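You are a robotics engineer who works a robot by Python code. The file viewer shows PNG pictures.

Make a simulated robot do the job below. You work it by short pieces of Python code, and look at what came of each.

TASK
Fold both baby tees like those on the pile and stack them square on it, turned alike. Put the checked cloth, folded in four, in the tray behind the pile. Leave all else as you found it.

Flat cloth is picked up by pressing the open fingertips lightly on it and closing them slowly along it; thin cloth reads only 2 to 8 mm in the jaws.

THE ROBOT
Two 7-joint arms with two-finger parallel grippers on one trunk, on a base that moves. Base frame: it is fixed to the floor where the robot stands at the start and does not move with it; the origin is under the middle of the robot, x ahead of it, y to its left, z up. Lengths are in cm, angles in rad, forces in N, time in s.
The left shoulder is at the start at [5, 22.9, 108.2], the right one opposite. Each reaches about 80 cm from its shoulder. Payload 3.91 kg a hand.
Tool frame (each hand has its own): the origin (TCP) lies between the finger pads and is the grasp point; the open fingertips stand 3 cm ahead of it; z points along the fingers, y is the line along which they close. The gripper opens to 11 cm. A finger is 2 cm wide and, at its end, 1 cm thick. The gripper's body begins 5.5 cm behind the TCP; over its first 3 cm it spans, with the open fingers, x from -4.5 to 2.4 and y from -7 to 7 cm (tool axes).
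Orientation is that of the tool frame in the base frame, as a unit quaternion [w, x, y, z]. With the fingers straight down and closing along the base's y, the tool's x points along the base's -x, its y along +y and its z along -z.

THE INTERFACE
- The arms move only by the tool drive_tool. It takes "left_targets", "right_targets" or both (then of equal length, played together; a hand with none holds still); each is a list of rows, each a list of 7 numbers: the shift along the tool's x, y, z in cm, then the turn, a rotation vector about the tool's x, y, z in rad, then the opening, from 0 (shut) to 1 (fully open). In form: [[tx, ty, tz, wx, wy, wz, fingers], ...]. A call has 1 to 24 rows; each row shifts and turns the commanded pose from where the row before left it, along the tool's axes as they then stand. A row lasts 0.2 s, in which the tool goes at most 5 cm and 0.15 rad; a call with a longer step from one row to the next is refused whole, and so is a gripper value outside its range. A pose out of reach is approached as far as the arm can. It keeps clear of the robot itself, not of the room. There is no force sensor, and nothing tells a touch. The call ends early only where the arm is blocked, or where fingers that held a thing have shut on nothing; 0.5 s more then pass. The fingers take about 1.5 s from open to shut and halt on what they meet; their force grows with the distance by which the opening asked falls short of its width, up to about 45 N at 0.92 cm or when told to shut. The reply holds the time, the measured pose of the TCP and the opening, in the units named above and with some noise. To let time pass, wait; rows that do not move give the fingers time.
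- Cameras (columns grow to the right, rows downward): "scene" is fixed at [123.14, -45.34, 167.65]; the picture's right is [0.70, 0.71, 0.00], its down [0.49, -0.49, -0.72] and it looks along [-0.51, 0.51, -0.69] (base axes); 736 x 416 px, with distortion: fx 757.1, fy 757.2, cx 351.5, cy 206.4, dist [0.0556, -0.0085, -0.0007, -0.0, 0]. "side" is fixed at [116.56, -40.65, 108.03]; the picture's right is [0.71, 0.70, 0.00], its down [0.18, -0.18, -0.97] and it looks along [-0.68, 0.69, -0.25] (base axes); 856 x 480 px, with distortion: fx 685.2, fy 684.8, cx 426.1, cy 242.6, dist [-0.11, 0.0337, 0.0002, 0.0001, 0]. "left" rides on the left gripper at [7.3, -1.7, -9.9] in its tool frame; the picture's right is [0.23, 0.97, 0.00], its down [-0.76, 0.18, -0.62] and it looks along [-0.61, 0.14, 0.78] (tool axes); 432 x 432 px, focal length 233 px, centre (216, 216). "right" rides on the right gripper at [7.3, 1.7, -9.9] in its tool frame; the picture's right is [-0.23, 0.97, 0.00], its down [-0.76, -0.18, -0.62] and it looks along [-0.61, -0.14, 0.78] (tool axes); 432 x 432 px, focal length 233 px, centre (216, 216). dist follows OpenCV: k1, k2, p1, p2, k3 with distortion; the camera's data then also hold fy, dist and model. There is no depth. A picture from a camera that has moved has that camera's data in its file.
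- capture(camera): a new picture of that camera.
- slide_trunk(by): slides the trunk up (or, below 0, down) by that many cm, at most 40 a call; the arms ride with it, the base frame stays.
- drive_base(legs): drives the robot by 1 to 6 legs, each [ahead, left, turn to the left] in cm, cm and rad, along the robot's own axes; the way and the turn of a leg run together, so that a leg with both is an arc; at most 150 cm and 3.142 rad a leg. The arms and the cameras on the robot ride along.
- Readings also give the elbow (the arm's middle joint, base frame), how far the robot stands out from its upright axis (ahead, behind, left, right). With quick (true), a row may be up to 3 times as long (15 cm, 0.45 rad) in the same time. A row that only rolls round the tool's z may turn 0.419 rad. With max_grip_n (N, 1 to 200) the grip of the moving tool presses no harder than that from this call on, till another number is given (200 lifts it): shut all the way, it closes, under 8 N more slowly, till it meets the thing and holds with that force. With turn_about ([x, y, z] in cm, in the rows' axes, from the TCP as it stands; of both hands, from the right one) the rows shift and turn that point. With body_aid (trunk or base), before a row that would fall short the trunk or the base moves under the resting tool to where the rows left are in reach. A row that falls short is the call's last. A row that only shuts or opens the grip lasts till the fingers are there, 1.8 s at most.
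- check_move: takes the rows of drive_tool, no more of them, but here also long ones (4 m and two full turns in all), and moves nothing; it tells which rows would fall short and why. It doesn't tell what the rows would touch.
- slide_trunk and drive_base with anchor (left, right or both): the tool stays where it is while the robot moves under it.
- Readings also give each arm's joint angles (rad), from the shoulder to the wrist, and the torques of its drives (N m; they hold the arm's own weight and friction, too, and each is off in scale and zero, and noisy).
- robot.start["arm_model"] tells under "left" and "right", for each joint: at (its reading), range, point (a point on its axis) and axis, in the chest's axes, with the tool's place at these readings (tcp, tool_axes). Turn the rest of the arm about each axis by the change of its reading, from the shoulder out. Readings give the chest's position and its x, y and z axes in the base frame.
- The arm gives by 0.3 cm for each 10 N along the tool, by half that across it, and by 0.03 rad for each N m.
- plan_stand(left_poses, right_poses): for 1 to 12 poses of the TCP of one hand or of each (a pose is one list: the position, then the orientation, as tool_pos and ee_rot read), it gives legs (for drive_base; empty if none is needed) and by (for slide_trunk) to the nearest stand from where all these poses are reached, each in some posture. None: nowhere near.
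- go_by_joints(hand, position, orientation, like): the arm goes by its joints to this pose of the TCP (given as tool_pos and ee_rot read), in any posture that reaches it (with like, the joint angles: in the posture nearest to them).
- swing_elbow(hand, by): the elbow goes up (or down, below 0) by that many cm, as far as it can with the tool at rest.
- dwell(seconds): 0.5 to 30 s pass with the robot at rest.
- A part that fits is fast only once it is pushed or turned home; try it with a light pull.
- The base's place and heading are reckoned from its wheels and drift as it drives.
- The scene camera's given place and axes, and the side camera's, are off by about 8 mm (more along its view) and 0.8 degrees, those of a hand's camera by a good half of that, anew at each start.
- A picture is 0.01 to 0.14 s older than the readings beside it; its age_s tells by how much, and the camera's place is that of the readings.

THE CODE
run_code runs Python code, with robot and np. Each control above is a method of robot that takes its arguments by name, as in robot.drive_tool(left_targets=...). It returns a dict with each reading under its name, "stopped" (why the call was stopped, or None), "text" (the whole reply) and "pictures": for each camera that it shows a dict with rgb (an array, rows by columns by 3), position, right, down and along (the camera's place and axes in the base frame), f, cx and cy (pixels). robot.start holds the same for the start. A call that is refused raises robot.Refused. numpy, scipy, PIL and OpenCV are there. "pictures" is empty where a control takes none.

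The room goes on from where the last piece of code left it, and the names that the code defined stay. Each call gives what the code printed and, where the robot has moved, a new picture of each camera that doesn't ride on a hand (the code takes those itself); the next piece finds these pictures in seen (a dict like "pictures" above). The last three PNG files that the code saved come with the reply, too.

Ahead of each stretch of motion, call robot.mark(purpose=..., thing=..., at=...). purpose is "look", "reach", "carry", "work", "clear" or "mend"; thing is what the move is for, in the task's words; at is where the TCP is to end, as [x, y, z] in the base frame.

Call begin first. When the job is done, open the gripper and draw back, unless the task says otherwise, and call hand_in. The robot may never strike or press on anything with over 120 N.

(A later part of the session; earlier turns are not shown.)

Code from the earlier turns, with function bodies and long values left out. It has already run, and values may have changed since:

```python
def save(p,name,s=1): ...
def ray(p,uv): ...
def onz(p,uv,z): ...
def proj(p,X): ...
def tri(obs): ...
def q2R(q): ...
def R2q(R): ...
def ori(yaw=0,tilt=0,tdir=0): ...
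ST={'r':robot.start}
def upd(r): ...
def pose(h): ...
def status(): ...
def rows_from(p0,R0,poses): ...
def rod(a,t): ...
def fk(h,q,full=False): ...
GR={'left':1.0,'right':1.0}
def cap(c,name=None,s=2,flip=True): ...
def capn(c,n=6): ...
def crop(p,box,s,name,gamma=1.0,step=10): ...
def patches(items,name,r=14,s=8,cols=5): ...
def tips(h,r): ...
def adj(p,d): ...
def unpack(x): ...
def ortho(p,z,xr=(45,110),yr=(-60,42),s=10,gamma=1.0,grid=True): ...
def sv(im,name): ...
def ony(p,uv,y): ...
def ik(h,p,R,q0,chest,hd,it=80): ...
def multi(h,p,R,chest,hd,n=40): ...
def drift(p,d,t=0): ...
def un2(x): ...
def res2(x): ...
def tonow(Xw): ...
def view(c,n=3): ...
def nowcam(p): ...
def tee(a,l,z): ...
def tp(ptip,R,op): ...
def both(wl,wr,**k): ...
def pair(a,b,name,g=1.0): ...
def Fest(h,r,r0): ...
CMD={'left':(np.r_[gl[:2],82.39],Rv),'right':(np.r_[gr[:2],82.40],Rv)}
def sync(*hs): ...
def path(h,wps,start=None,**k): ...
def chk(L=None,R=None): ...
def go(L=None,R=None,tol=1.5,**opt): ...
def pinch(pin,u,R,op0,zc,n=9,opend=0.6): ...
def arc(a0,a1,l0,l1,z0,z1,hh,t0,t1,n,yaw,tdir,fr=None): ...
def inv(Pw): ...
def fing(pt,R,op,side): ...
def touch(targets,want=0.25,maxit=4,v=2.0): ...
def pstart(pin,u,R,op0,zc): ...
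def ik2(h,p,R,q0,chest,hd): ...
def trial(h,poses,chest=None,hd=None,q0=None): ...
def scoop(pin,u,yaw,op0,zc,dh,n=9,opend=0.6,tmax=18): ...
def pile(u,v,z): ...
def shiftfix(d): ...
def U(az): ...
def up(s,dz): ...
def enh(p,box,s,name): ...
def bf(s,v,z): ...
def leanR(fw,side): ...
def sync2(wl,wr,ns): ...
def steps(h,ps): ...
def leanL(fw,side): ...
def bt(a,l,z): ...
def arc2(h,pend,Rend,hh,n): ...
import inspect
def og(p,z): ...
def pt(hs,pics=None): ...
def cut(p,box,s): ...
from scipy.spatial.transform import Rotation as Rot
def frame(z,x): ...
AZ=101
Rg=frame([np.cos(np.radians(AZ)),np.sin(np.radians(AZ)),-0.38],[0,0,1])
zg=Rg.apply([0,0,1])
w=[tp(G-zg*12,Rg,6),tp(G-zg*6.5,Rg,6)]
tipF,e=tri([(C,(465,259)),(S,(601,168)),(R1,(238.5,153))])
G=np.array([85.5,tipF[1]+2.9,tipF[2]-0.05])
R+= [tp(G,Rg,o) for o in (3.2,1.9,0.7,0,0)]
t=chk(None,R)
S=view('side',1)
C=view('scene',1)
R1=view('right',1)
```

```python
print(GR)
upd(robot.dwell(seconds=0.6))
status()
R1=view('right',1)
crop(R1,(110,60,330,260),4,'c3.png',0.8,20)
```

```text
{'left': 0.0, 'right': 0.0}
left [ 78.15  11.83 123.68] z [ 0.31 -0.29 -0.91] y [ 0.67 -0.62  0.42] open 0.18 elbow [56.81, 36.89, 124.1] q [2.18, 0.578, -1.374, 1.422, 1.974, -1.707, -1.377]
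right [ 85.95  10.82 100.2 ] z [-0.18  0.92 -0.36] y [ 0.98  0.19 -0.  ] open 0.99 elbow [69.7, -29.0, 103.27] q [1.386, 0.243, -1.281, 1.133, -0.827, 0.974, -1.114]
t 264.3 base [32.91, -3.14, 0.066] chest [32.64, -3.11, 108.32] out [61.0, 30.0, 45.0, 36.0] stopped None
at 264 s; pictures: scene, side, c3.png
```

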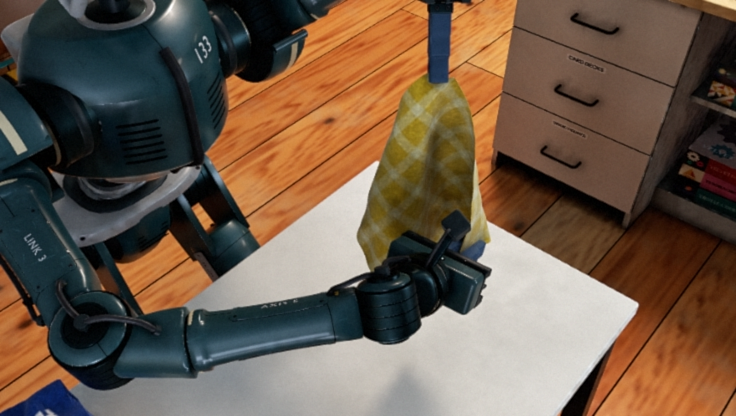

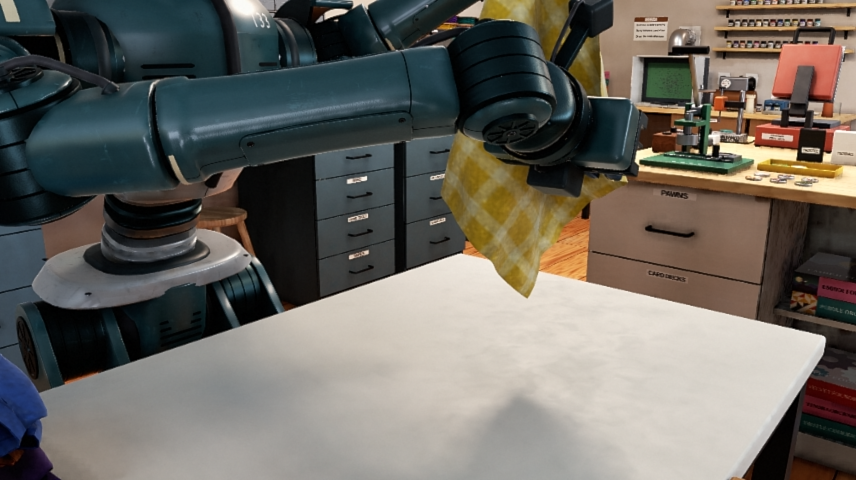

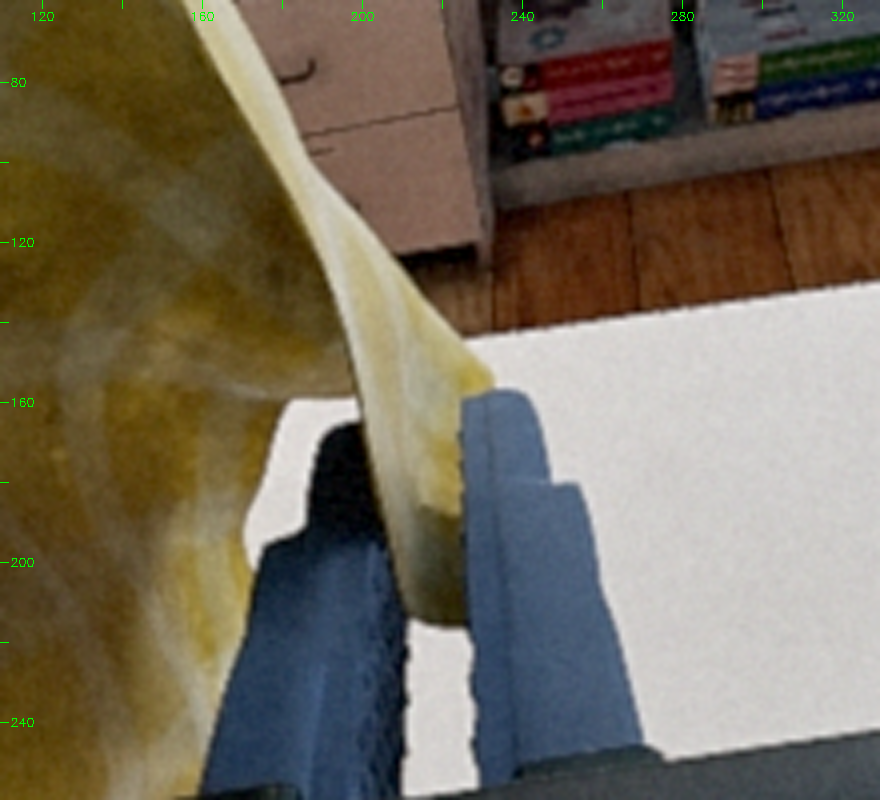

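```python
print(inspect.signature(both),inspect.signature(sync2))
def tipof(h):
    p,R=CMD[h]; return p+3*R.apply([0,0,1])
from scipy.spatial.transform import Slerp
def slerp(Ra,Rb,s): return Slerp([0,1],Rot.concatenate([Ra,Rb]))([s])[0]
a0=tipof('left'); f0=tipof('right'); Rl0=CMD['left'][1]; Rr0=CMD['right'][1]
a1=np.array([84.5,10.5,110.]); d1=-22.3*np.array([*U(90+4.2)[:2],0])
Rl1=ori(-212,6,0); Rr1=ori(-86,0,0)
d0=f0-a0; print(np.linalg.norm(d0))
n=16; Ls=[];Rs=[]
for k in range(1,n+1):
    s=k/n; s=0.5*s+0.5*(3*s*s-2*s**3)
    d=(1-s)*d0/np.linalg.norm(d0)+s*d1/np.linalg.norm(d1); d/=np.linalg.norm(d)
    r=(1-s)*np.linalg.norm(d0)+s*22.3-2.5*np.sin(np.pi*s)
    a=a0+(a1-a0)*np.array([s,s,s**1.5])
    Ls.append(tp(a,slerp(Rl0,Rl1,s),0)); Rs.append(tp(a+r*d,slerp(Rr0,Rr1,s),0))
print(steps('left',Ls),steps('right',Rs))
print(chk(Ls,Rs)[:400])
trial('left',Ls[3::4]); trial('right',Rs[3::4])
print(robot.start['arm_model']['left'])
```

```text
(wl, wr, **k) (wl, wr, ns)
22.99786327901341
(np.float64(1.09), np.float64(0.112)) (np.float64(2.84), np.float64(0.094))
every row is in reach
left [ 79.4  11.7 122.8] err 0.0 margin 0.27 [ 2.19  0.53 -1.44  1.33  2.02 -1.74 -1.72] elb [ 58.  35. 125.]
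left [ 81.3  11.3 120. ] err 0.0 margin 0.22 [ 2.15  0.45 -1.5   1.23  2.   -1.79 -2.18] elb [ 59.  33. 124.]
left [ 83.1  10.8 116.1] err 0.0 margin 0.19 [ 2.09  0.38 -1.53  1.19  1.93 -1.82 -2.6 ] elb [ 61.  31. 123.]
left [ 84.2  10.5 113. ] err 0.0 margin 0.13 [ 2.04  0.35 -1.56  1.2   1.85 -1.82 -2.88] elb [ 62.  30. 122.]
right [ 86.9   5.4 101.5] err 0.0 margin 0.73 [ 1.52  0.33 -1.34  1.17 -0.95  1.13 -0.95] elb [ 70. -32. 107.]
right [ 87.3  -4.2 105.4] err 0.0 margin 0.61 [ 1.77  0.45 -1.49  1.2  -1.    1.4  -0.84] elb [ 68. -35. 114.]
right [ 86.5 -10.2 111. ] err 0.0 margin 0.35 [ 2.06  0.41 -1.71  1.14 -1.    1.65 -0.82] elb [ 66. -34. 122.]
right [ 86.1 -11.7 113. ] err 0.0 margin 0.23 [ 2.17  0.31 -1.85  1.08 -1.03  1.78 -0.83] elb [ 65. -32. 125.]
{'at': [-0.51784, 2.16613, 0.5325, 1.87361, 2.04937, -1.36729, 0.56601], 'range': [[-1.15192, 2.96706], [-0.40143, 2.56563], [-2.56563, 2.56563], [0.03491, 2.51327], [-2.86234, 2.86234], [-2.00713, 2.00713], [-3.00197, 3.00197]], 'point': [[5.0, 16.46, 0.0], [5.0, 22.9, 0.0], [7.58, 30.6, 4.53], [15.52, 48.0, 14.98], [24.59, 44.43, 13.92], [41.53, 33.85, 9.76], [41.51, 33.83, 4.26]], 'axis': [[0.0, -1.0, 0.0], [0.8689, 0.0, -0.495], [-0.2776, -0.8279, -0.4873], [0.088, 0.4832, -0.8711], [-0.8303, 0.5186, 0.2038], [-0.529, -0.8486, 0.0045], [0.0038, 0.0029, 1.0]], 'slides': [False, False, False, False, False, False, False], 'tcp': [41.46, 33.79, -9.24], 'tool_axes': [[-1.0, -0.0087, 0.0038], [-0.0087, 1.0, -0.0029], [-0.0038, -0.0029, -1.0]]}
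at 264 s; pictures: scene, side
```

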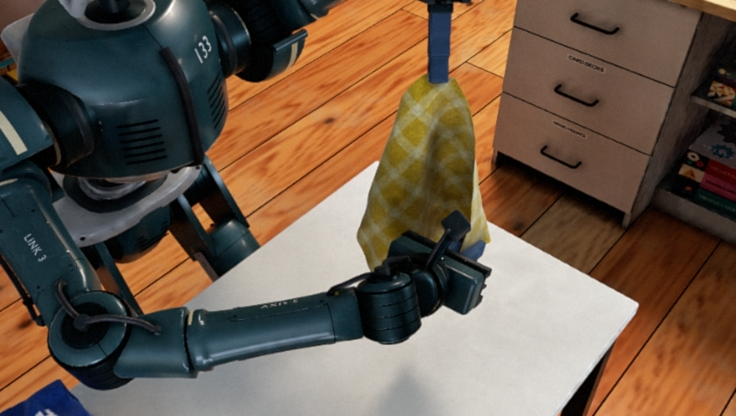

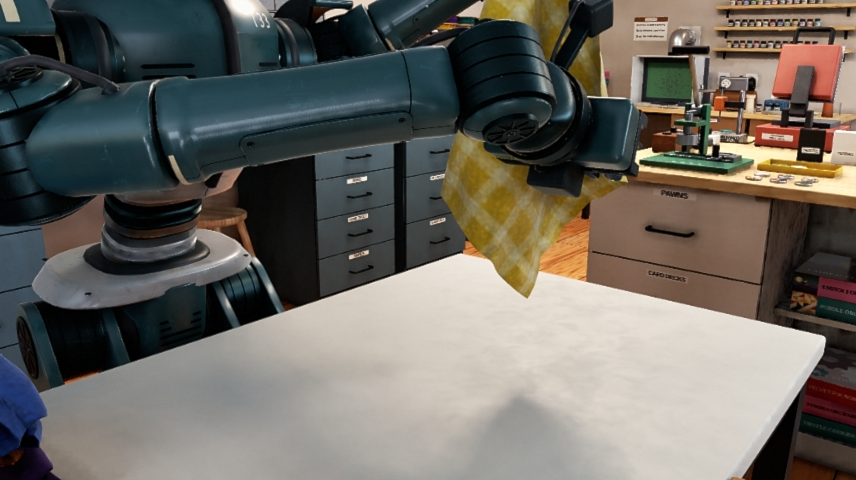

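```python
robot.mark(purpose='work',thing='checked cloth',at=[round(float(x),1) for x in Rs[-1][0]])
go(Ls,Rs,max_grip_n=45)
status()
S=view('side',1); C=view('scene',1); R1=view('right',1); L1=view('left',1)
pair(L1,R1,'lr.png',0.8)
```

```text
left [ 84.23  10.45 112.92] z [ 0.1  0.  -1. ] y [-0.53 -0.85 -0.05] open 0.18 elbow [62.81, 30.2, 120.4] q [1.976, 0.332, -1.445, 1.185, 1.77, -1.878, -2.869]
right [ 85.99 -11.69 113.03] z [-0.  0. -1.] y [1.   0.07 0.  ] open 0.18 elbow [65.9, -32.2, 122.79] q [2.082, 0.339, -1.667, 1.091, -1.168, 1.855, -0.78]
t 267.9 base [32.91, -3.14, 0.066] chest [32.65, -3.1, 108.35] out [61.0, 30.0, 38.0, 38.0] stopped None
at 268 s; pictures: scene, side, lr.png
```

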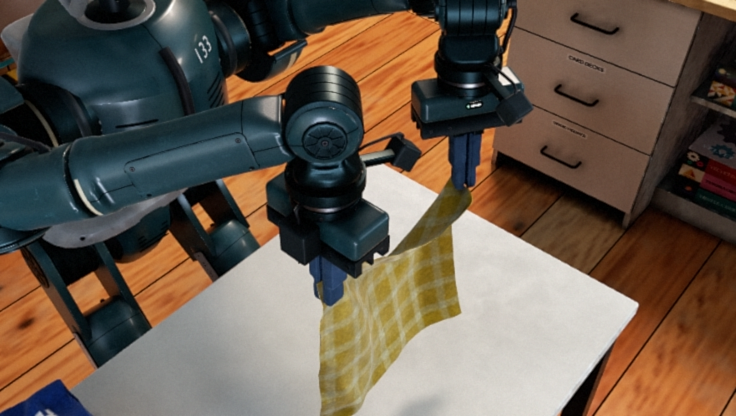

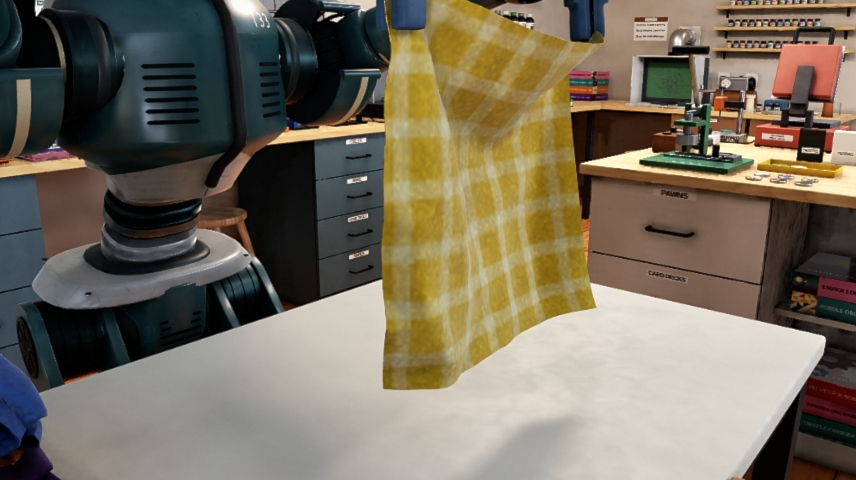

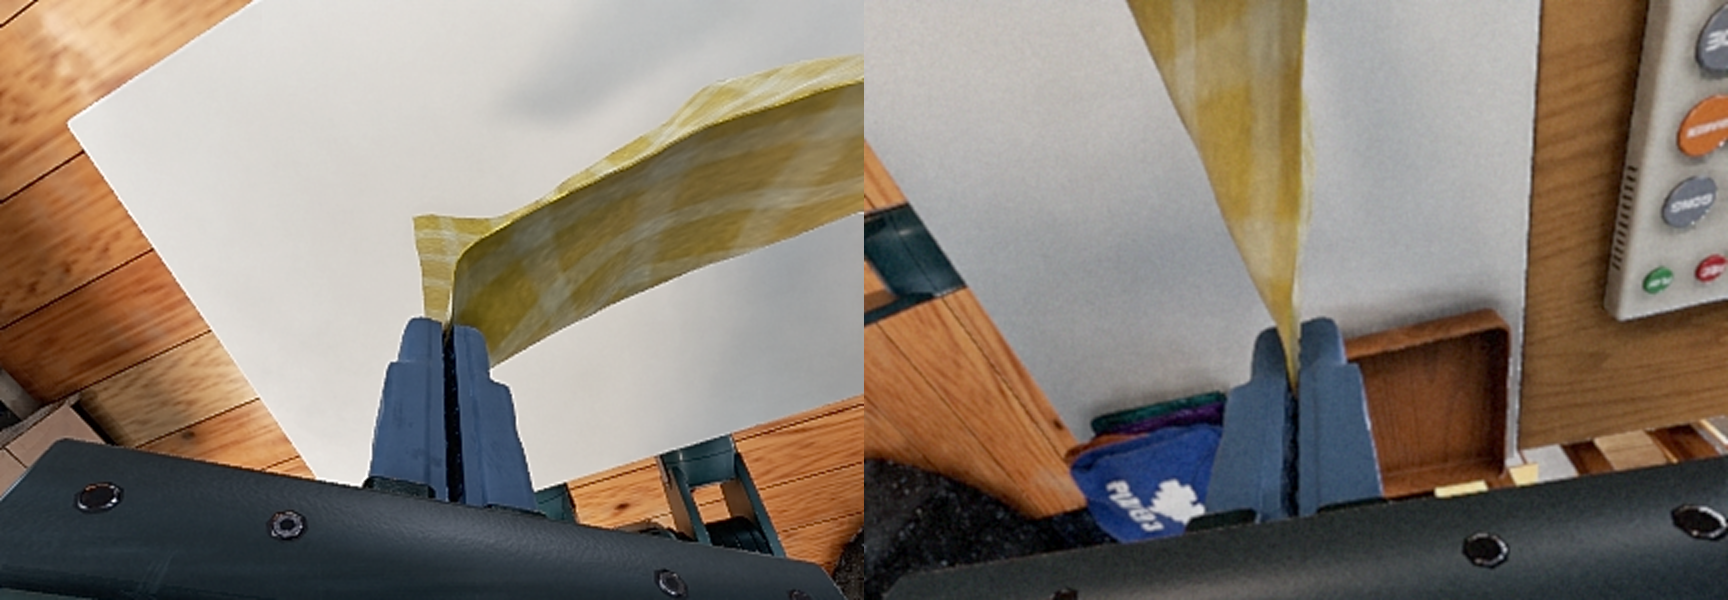

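```python
S=view('side',1); C=view('scene',1); R1=view('right',1); L1=view('left',1)
crop(C,(300,160,490,416),4,'c1.png',0.8,20)
crop(S,(360,0,630,400),2.5,'c2.png',0.8,20)
print(tri([(C,(461,314)),(S,(596,307)),(L1,(207,107))]))
print(onz(S,(383,388),84.5))
```

```text
(array([85.64, 12.84, 85.66]), [0.13, 0.08, 0.1])
[[ 82.08 -10.5   84.5 ]]
at 270 s; pictures: c1.png, c2.png
```

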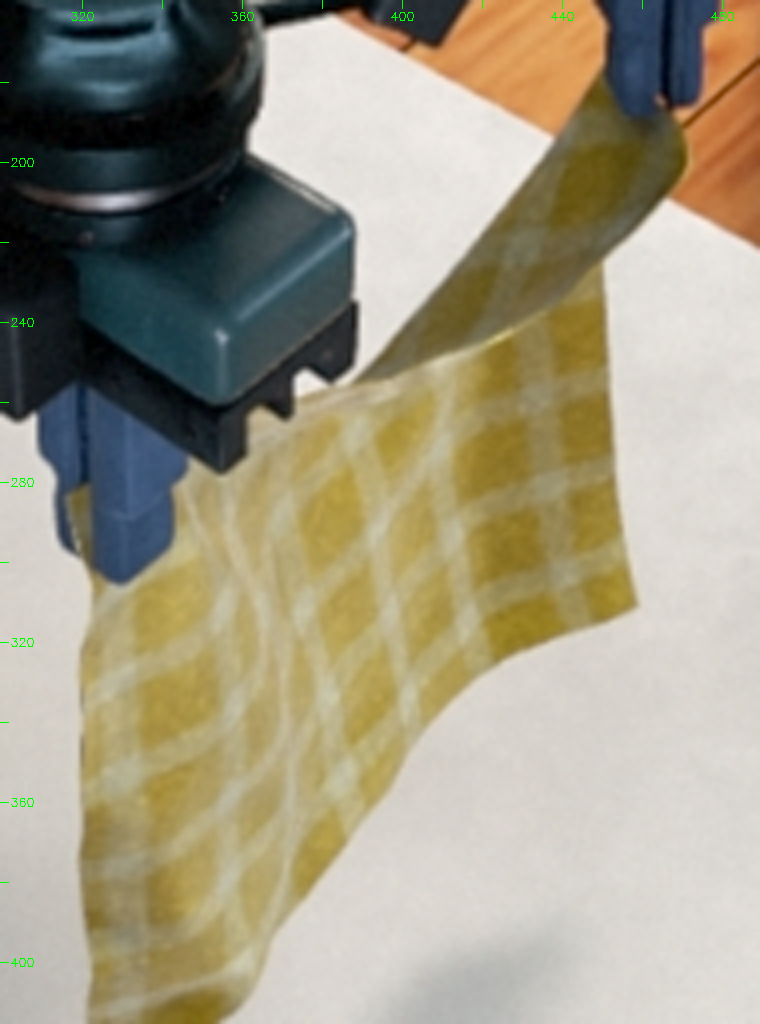

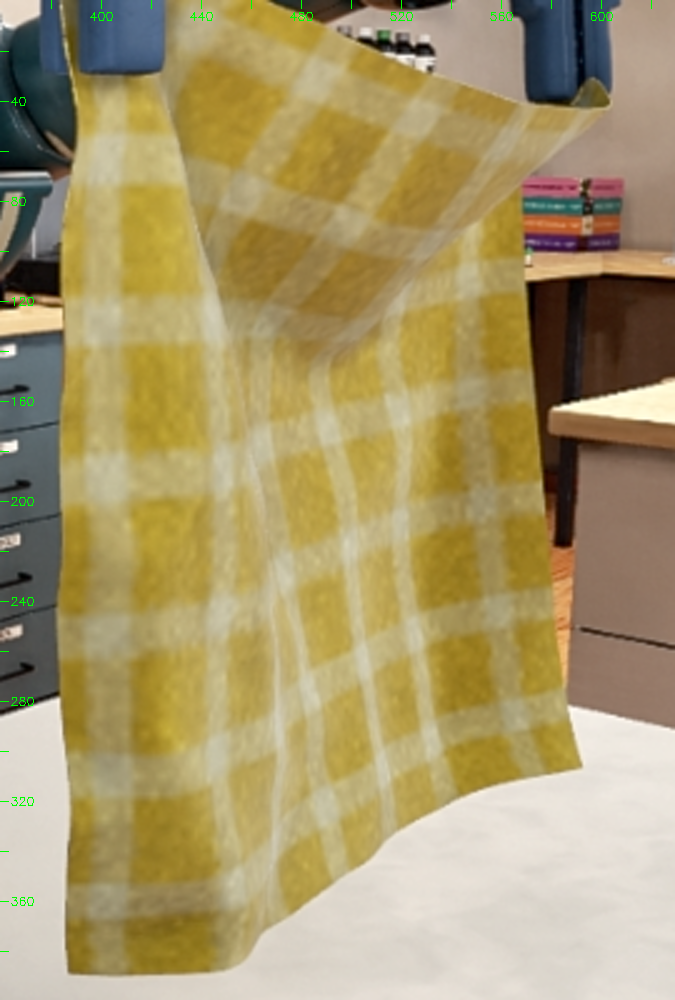

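```python
TA=4.2; A_=np.array([*U(TA)[:2],0.]); L_=np.array([*U(TA+90)[:2],0.])
O_=np.array([85.3,-0.6,0])
def cw(u,v,z): return O_+A_*u+L_*v+np.array([0,0,z])
def pairpose(u,z,W,tilt,yl=-212,yr=-86,dzr=0.0,op=0):
    return tp(cw(u,W/2,z),ori(yl,tilt,TA),op),tp(cw(u,-W/2,z+dzr),ori(yr,tilt,TA),op)
seq=[pairpose(2.5,108,23.8,10,dzr=0.6),pairpose(0.5,104.3,24,12,dzr=0.8),pairpose(-9,97,24,16,-216,dzr=0.6),pairpose(-19,90.5,24,18,-222,dzr=0.5)]
robot.mark(purpose='work',thing='checked cloth',at=[round(float(x),1) for x in seq[-1][1][0]])
Ls,Rs=both([s[0] for s in seq],[s[1] for s in seq],v=2.2)
t=chk(Ls,Rs); print(len(Ls),len(Rs),t[:400])
print([round(float(np.linalg.norm((l[0]+3*l[1].apply([0,0,1]))-(r[0]+3*r[1].apply([0,0,1])))),1) for l,r in zip(Ls,Rs)])
trial('left',Ls[3::4]+[Ls[-1]])
if 'every row' in t: go(Ls,Rs)
status()
S=view('side',2); C=view('scene',2); R1=view('right',1); L1=view('left',1)
pair(L1,R1,'lr.png',0.8)
```

```text
16 16 every row is in reach
[22.8, 23.7, 23.9, 24.0, 24.0, 24.0, 24.0, 24.0, 24.0, 24.0, 24.0, 24.0, 24.0, 24.0, 24.0, 24.0]
left [ 84.2  11.3 107.4] err 0.0 margin 0.23 [ 1.97  0.46 -1.59  1.45  1.73 -1.66 -2.77] elb [ 62.  34. 119.]
left [ 77.6  10.9 102.2] err 0.0 margin 0.44 [ 1.95  0.6  -1.63  1.85  1.67 -1.55 -2.56] elb [ 60.  38. 118.]
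left [70.7 10.4 97.4] err 0.0 margin 0.33 [ 1.93  0.67 -1.69  2.18  1.57 -1.48 -2.37] elb [ 59.  39. 117.]
left [64.5  9.9 93.4] err 0.0 margin 0.09 [ 1.91  0.66 -1.76  2.43  1.45 -1.45 -2.17] elb [ 59.  39. 116.]
left [64.5  9.9 93.4] err 0.0 margin 0.09 [ 1.91  0.66 -1.76  2.43  1.45 -1.45 -2.17] elb [ 59.  39. 116.]
left [64.5   9.85 93.4 ] z [ 0.31  0.02 -0.95] y [-0.63 -0.74 -0.22] open 0.18 elbow [59.82, 39.5, 113.3] q [1.77, 0.668, -1.627, 2.424, 1.412, -1.555, -2.182]
right [ 66.23 -14.04  93.84] z [ 0.31  0.03 -0.95] y [0.95 0.07 0.31] open 0.18 elbow [62.4, -43.9, 117.79] q [1.998, 0.759, -1.836, 2.463, -1.667, 1.386, 0.127]
t 273.3 base [32.91, -3.14, 0.066] chest [32.64, -3.11, 108.39] out [38.0, 30.0, 47.0, 50.0] stopped None
at 273 s; pictures: scene, side, lr.png
```

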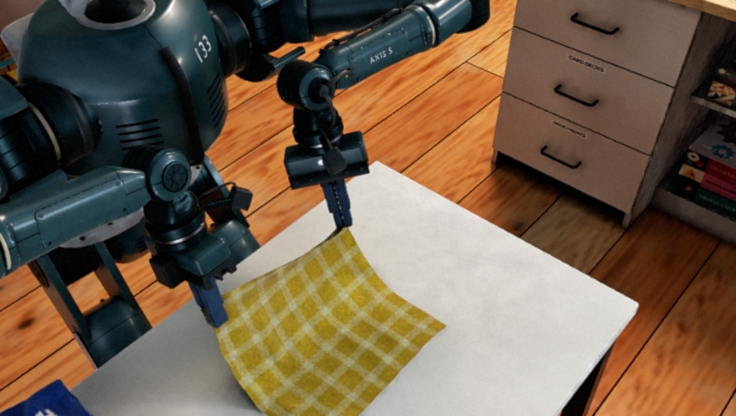

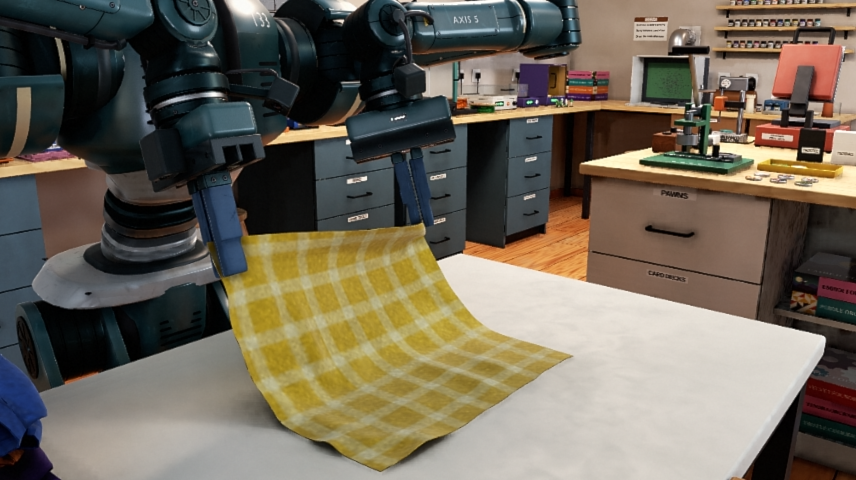

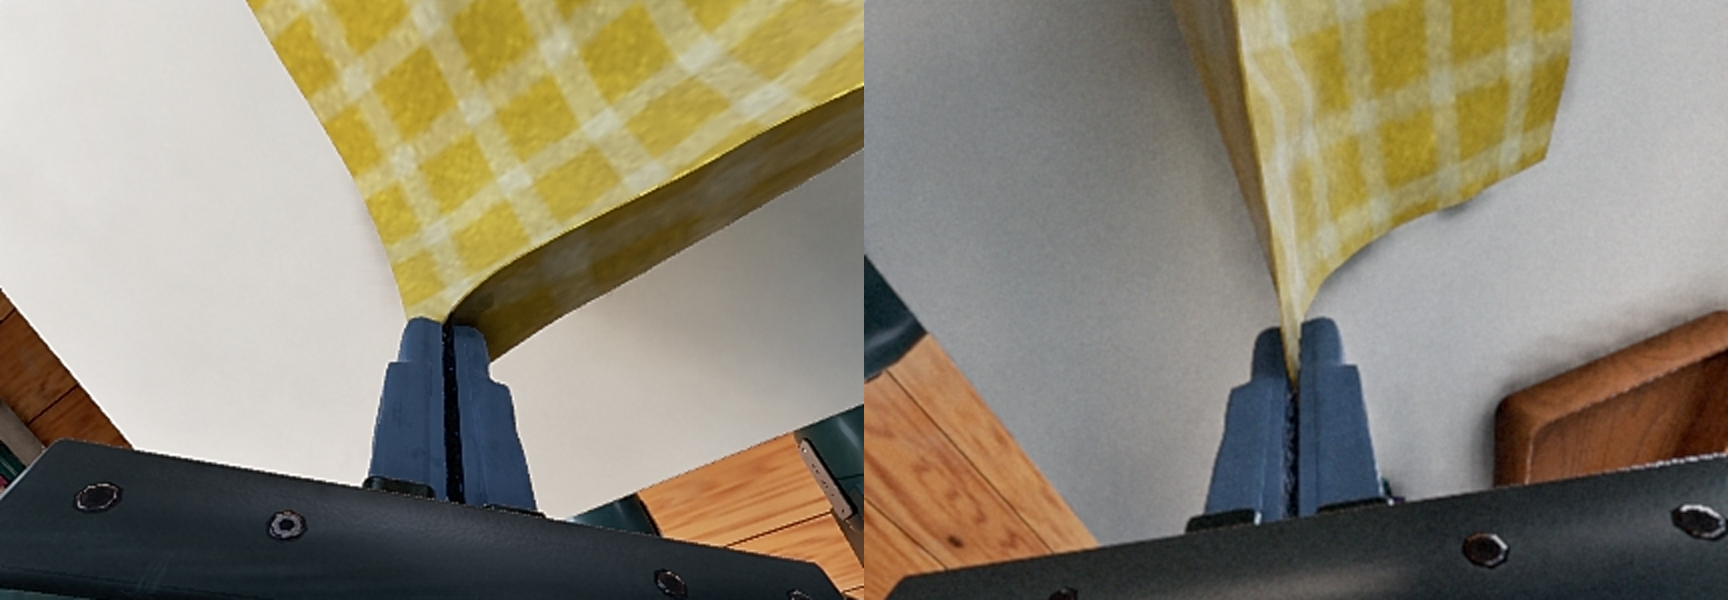

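```python
S=view('side',3); C=view('scene',3); R1=view('right',2); L1=view('left',2)
sv(ortho(C,79.6,(60,95),(-20,20),20,0.9),'o1.png')
sv(ortho(R1,79.6,(60,95),(-20,20),20,0.9),'o2.png')
crop(S,(200,200,600,480),2.2,'c1.png',0.8,20)
FL,e=tri([(C,(446.5,326)),(S,(574,356))]); print(FL,e)
FR,e=tri([(R1,(341,79)),(S,(380,471))]); print(FR,e, np.linalg.norm(FL-FR))
print(tipof('left'),tipof('right'))
```

```text
[83.05 13.7  79.67] [0.04, 0.04]
[ 84.58 -12.92  79.73] [0.15, 0.15] 26.671181049633464
[65.47  9.98 90.5 ] [ 67.23 -13.96  91.  ]
at 273 s; pictures: o1.png, o2.png, c1.png
```

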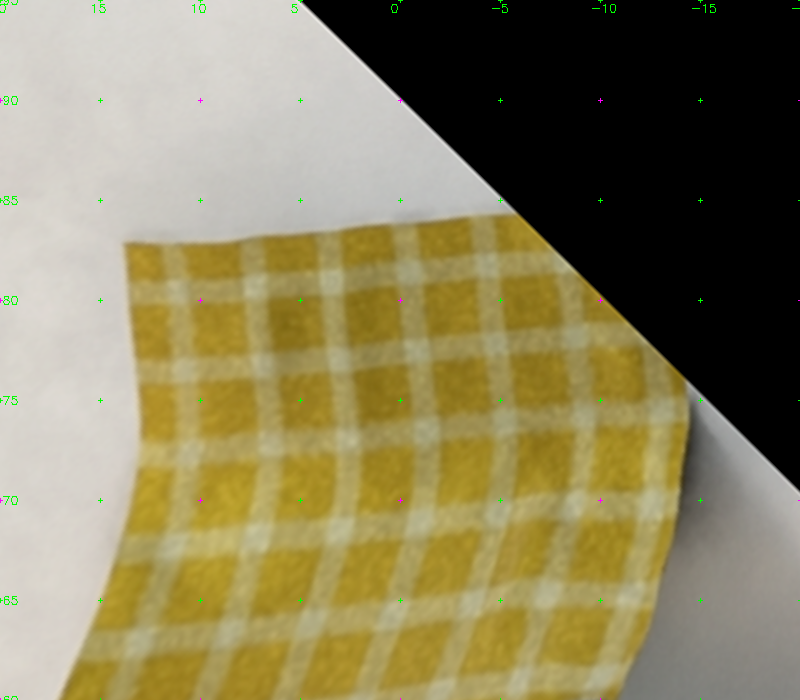

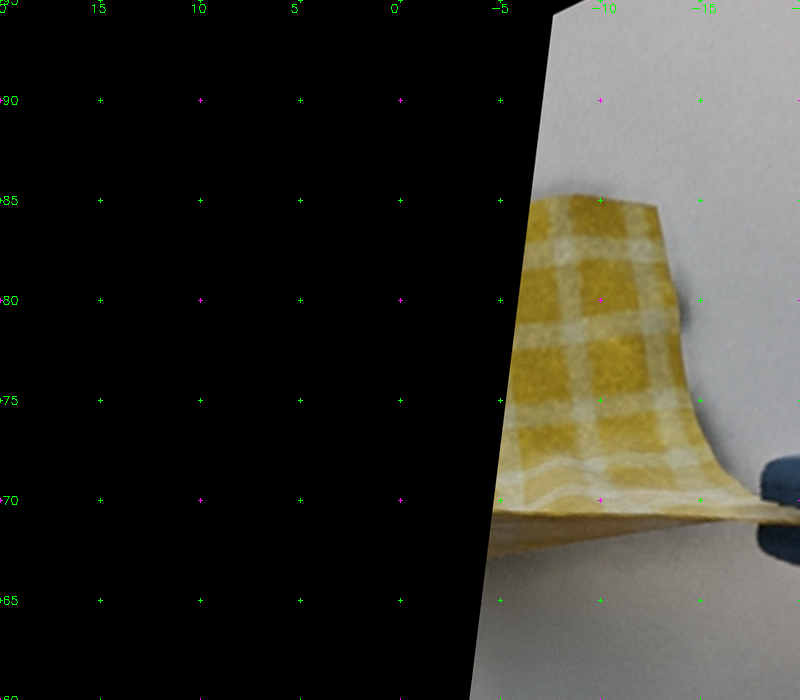

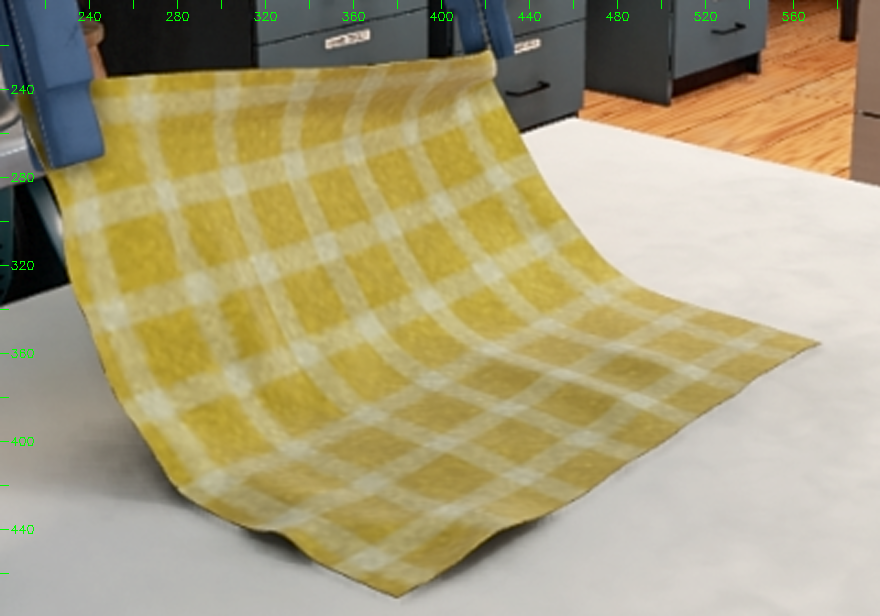

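```python
eL=np.array([81.6,12.0,81.2]); eR=np.array([81.7,-12.0,81.2])
RLe=ori(-205,26,225); RRe=ori(-90,30,182)
def arcpath(h,pe,Re,hmid,n):
    p0=tipof(h); R0=CMD[h][1]; out=[]
    for k in range(1,n+1):
        s=k/n; s=0.4*s+0.6*(3*s*s-2*s**3)
        p=p0+(pe-p0)*np.array([np.sin(s*np.pi/2)*0.45+0.55*s]*2+[0]); p[2]=p0[2]+(pe[2]-p0[2])*(s**2.0*hmid+(1-hmid)*s)
        out.append(tp(p,slerp(R0,Re,s),0))
    return out
Ls=arcpath('left',eL,RLe,0.75,14); Rs=arcpath('right',eR,RRe,0.75,14)
for l in Ls[::2]:
    t_=l[0]+3*l[1].apply([0,0,1]); print(np.round(t_,1),round(float(np.hypot(t_[0]-69.3,t_[2]-79.7)),1))
t=chk(Ls,Rs); print(t[:400]); print(steps('left',Ls),steps('right',Rs))
trial('left',Ls[3::4]+[Ls[-1]]); trial('right',Rs[3::4]+[Rs[-1]])
robot.mark(purpose='work',thing='checked cloth',at=[round(float(x),1) for x in Rs[-1][0]])
if 'every row' in t: go(Ls,Rs)
status()
S=view('side',2); C=view('scene',2); R1=view('right',1); L1=view('left',1)
pair(L1,R1,'lr.png',0.8)
```

```text
[66.2 10.1 90.4] 11.1
[68.6 10.4 90. ] 10.3
[71.8 10.8 89.1] 9.7
[75.  11.2 87.6] 9.8
[77.9 11.5 85.7] 10.5
[80.  11.8 83.6] 11.4
[81.3 12.  81.8] 12.1
every row is in reach
(np.float64(1.99), np.float64(0.073)) (np.float64(1.9), np.float64(0.078))
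left [69.7 10.7 92.5] err 0.0 margin 0.34 [ 1.76  0.72 -1.67  2.17  1.55 -1.45 -2.41] elb [ 59.  41. 113.]
left [76.8 11.8 89.6] err 0.0 margin 0.31 [ 1.53  0.66 -1.51  1.74  1.69 -1.51 -2.69] elb [ 61.  39. 107.]
left [81.5 12.7 85.4] err 0.0 margin 0.11 [ 1.35  0.53 -1.38  1.32  1.75 -1.62 -2.89] elb [ 62.  36. 103.]
left [82.5 12.9 83.9] err 0.0 margin 0.05 [ 1.3   0.48 -1.34  1.19  1.76 -1.65 -2.95] elb [ 63.  34. 101.]
right [ 71.1 -13.4  93. ] err 0.0 margin 0.35 [ 1.84  0.73 -1.74  2.16 -1.52  1.45 -0.13] elb [ 64. -43. 115.]
right [ 77.7 -12.6  89.9] err 0.0 margin 0.49 [ 1.73  0.56 -1.78  1.66 -1.28  1.52 -0.47] elb [ 67. -39. 112.]
right [ 82.2 -12.1  85.4] err 0.0 margin 0.34 [ 1.6   0.35 -1.84  1.14 -1.12  1.67 -0.75] elb [ 69. -32. 109.]
right [ 83.2 -11.9  83.8] err 0.0 margin 0.28 [ 1.55  0.27 -1.85  0.96 -1.09  1.73 -0.84] elb [ 70. -30. 107.]
left [82.46 12.81 83.9 ] z [-0.31 -0.32 -0.9 ] y [-0.35 -0.84  0.42] open 0.18 elbow [63.17, 34.69, 104.5] q [1.436, 0.483, -1.581, 1.178, 1.943, -1.538, -2.983]
right [ 83.07 -11.85  83.73] z [-0.5  -0.02 -0.87] y [ 0.87 -0.   -0.5 ] open 0.18 elbow [69.88, -30.0, 107.4] q [1.56, 0.274, -1.868, 0.977, -1.07, 1.719, -0.834]
t 276.9 base [32.91, -3.14, 0.066] chest [32.64, -3.1, 108.28] out [65.0, 30.0, 42.0, 37.0] stopped None
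at 277 s; pictures: scene, side, lr.png
```

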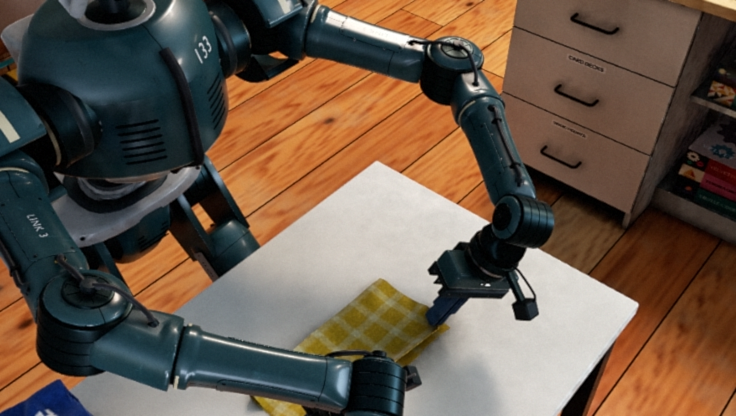

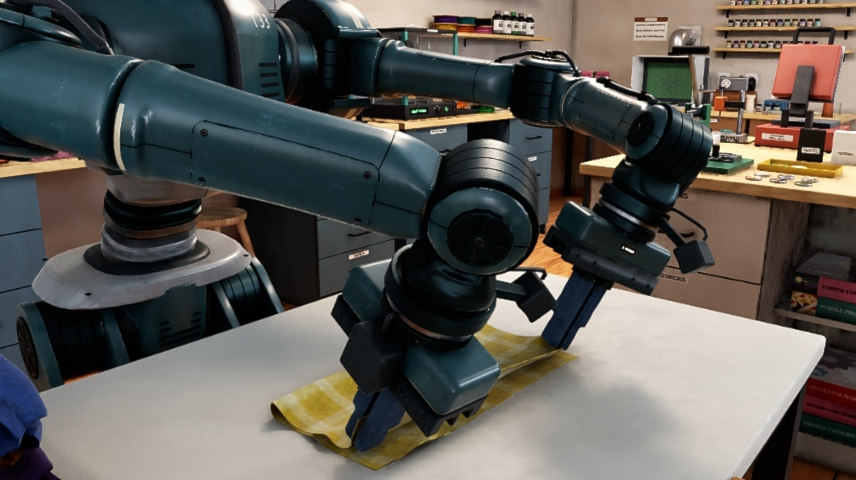

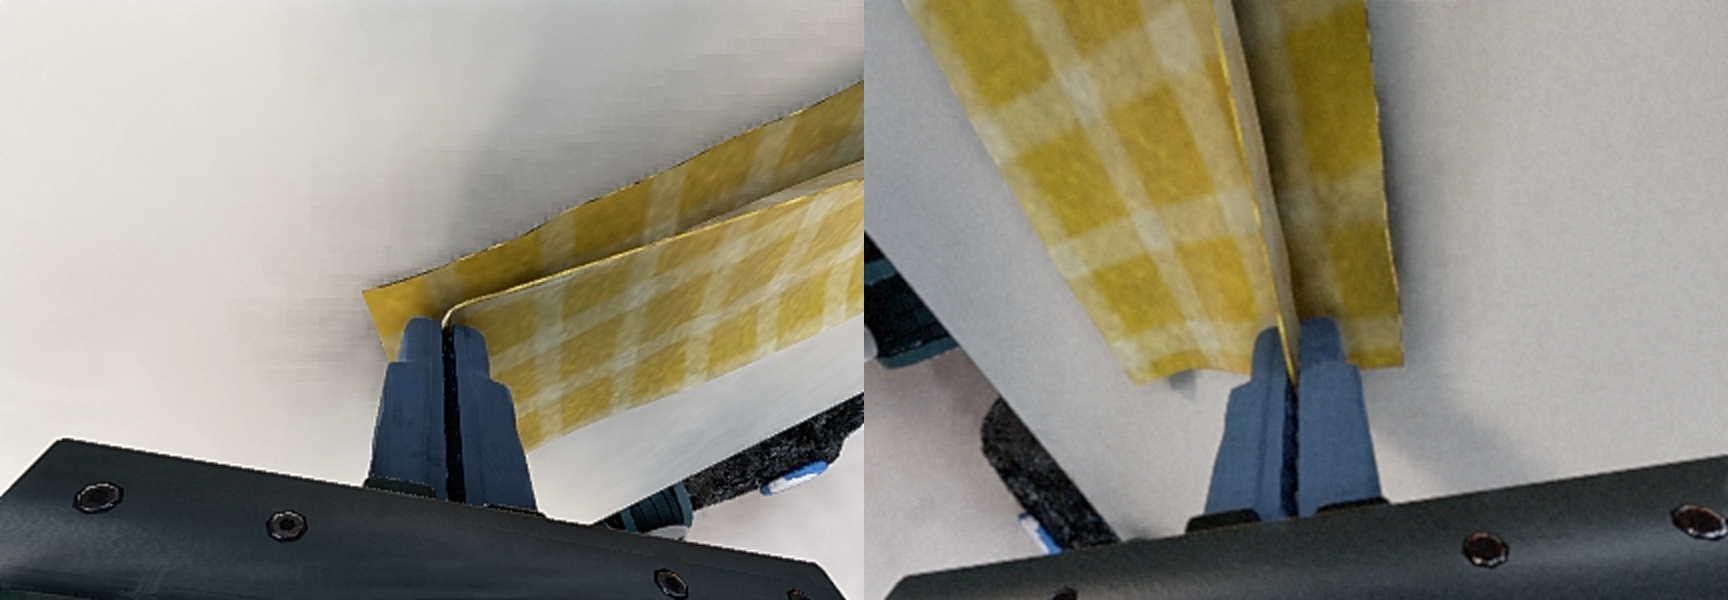

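```python
print(tri([(C,(450,327)),(S,(578,357)),(L1,(181,145.5))]))
print(tri([(R1,(270,183)),(S,(374,470))]))
print(tri([(C,(381,279)),(S,(483,323))]), onz(C,(381,279),80.5), onz(S,(272,403),81),onz(R1,(136,191),81))
print(tips('left',ST['r']),tips('right',ST['r']))
sv(ortho(L1,80,(62,92),(-5,20),25,0.9),'o1.png')
sv(ortho(R1,80,(62,92),(-20,5),25,0.9),'o2.png')
crop(S,(250,300,600,480),2.8,'c1.png',0.7,20)
```

```text
(array([83.53, 13.74, 79.78]), [0.08, 0.08, 0.08])
(array([ 83.95, -13.13,  79.54]), [0.01, 0.01])
(array([70.52, 13.69, 79.77]), [0.51, 0.51]) [[70.55 12.89 80.5 ]] [[ 72.53 -14.27  81.  ]] [[ 72.12 -14.3   81.  ]]
[[81.73 12.36 80.97]
 [81.31 11.37 81.46]] [[ 81.06 -11.9   81.42]
 [ 82.09 -11.91  80.84]]
at 277 s; pictures: o1.png, o2.png, c1.png
```

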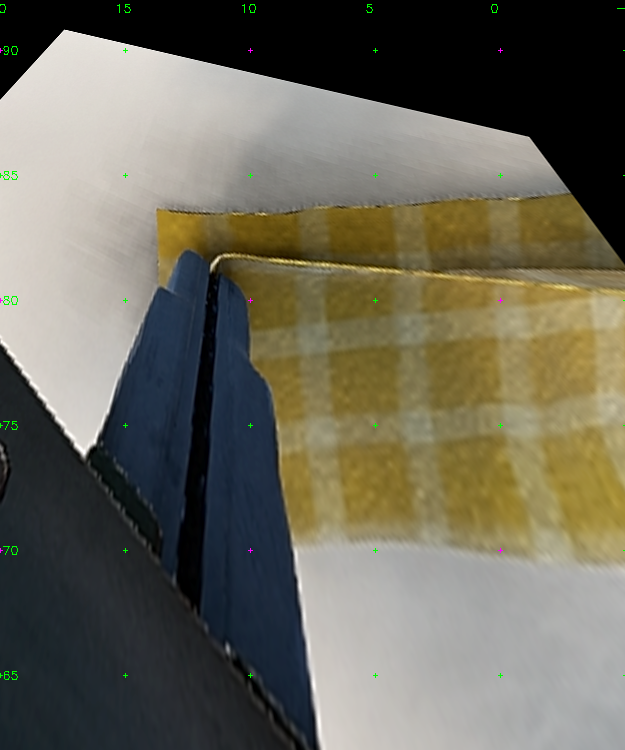

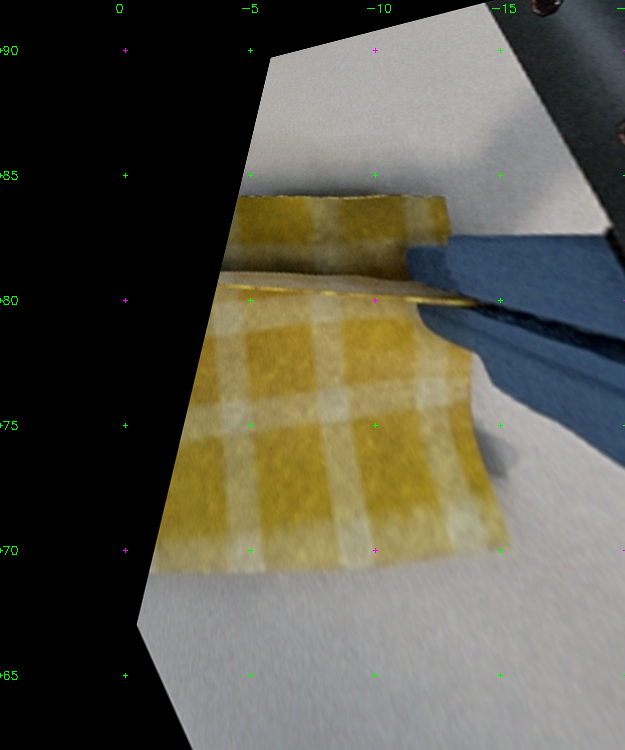

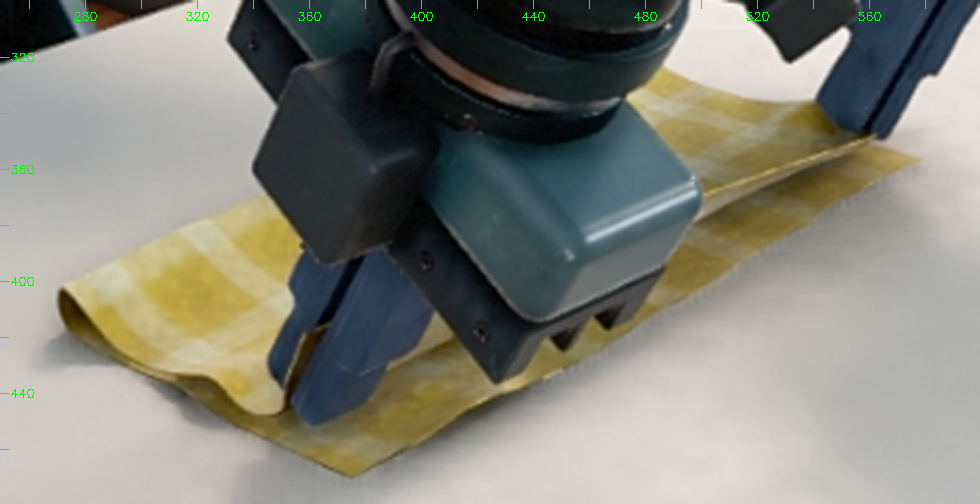

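```python
def release(h,az,yaw,t0,tdir,pin,z0,z1,op1=4.2,n=6):
    out=[]
    for k in range(1,n+1):
        s=k/n; op=0.2+(op1-0.2)*s; tl=t0*(1-s)**1.6
        R=ori(yaw,tl,tdir); y=R.apply([0,1,0])
        if y[:2]@U(az)[:2]<0: y=-y
        c=np.array([pin[0],pin[1],z0+(z1-z0)*s])+y*(op/2+0.5)
        out.append(tp(c,R,op))
    return out
Ls=release('left',65,-205,26,225,(81.35,11.45),81.5,80.9)
Rs=release('right',0,-90,30,182,(81.1,-11.95),81.5,80.9)
for r in Rs:
    y=r[1].apply([0,1,0]); c=r[0]+3*r[1].apply([0,0,1]); print(np.round(c+y*(r[2]*5.5+.5),1),np.round(c-y*(r[2]*5.5+.5),1))
t=chk(Ls,Rs); print(t[:300],steps('left',Ls),steps('right',Rs))
robot.mark(purpose='clear',thing='checked cloth',at=[round(float(x),1) for x in Rs[-1][0]])
if 'every row' in t and steps('right',Rs)[1]<=0.15: go(Ls,Rs)
status()
S=view('side',2); C=view('scene',2); R1=view('right',1); L1=view('left',1)
pair(L1,R1,'lr.png',0.8)
crop(S,(250,300,600,480),2.8,'c1.png',0.7,20)
```

```text
[ 82.8 -12.   80.7] [ 81.1 -12.   81.4]
[ 83.5 -12.   80.6] [ 81.1 -12.   81.3]
[ 84.3 -12.   80.7] [ 81.1 -12.   81.2]
[ 85.  -12.   80.8] [ 81.1 -12.   81.1]
[ 85.6 -12.   80.9] [ 81.1 -12.   81. ]
[ 86.3 -12.   80.9] [ 81.1 -12.   80.9]
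every row is in reach (np.float64(0.27), np.float64(0.115)) (np.float64(0.25), np.float64(0.132))
left [82.46 13.74 83.89] z [-0.   -0.01 -1.  ] y [-0.42 -0.91  0.01] open 4.2 elbow [62.71, 35.99, 107.38] q [1.548, 0.531, -1.709, 1.508, 1.566, -1.417, -2.669]
right [ 83.67 -11.92  83.9 ] z [-0. -0. -1.] y [ 1.  0. -0.] open 4.26 elbow [68.19, -36.28, 111.11] q [1.696, 0.483, -1.922, 1.527, -1.442, 1.288, -0.499]
t 278.5 base [32.91, -3.14, 0.066] chest [32.64, -3.09, 108.28] out [61.0, 30.0, 44.0, 43.0] stopped None
at 278 s; pictures: scene, side, lr.png, c1.png
```

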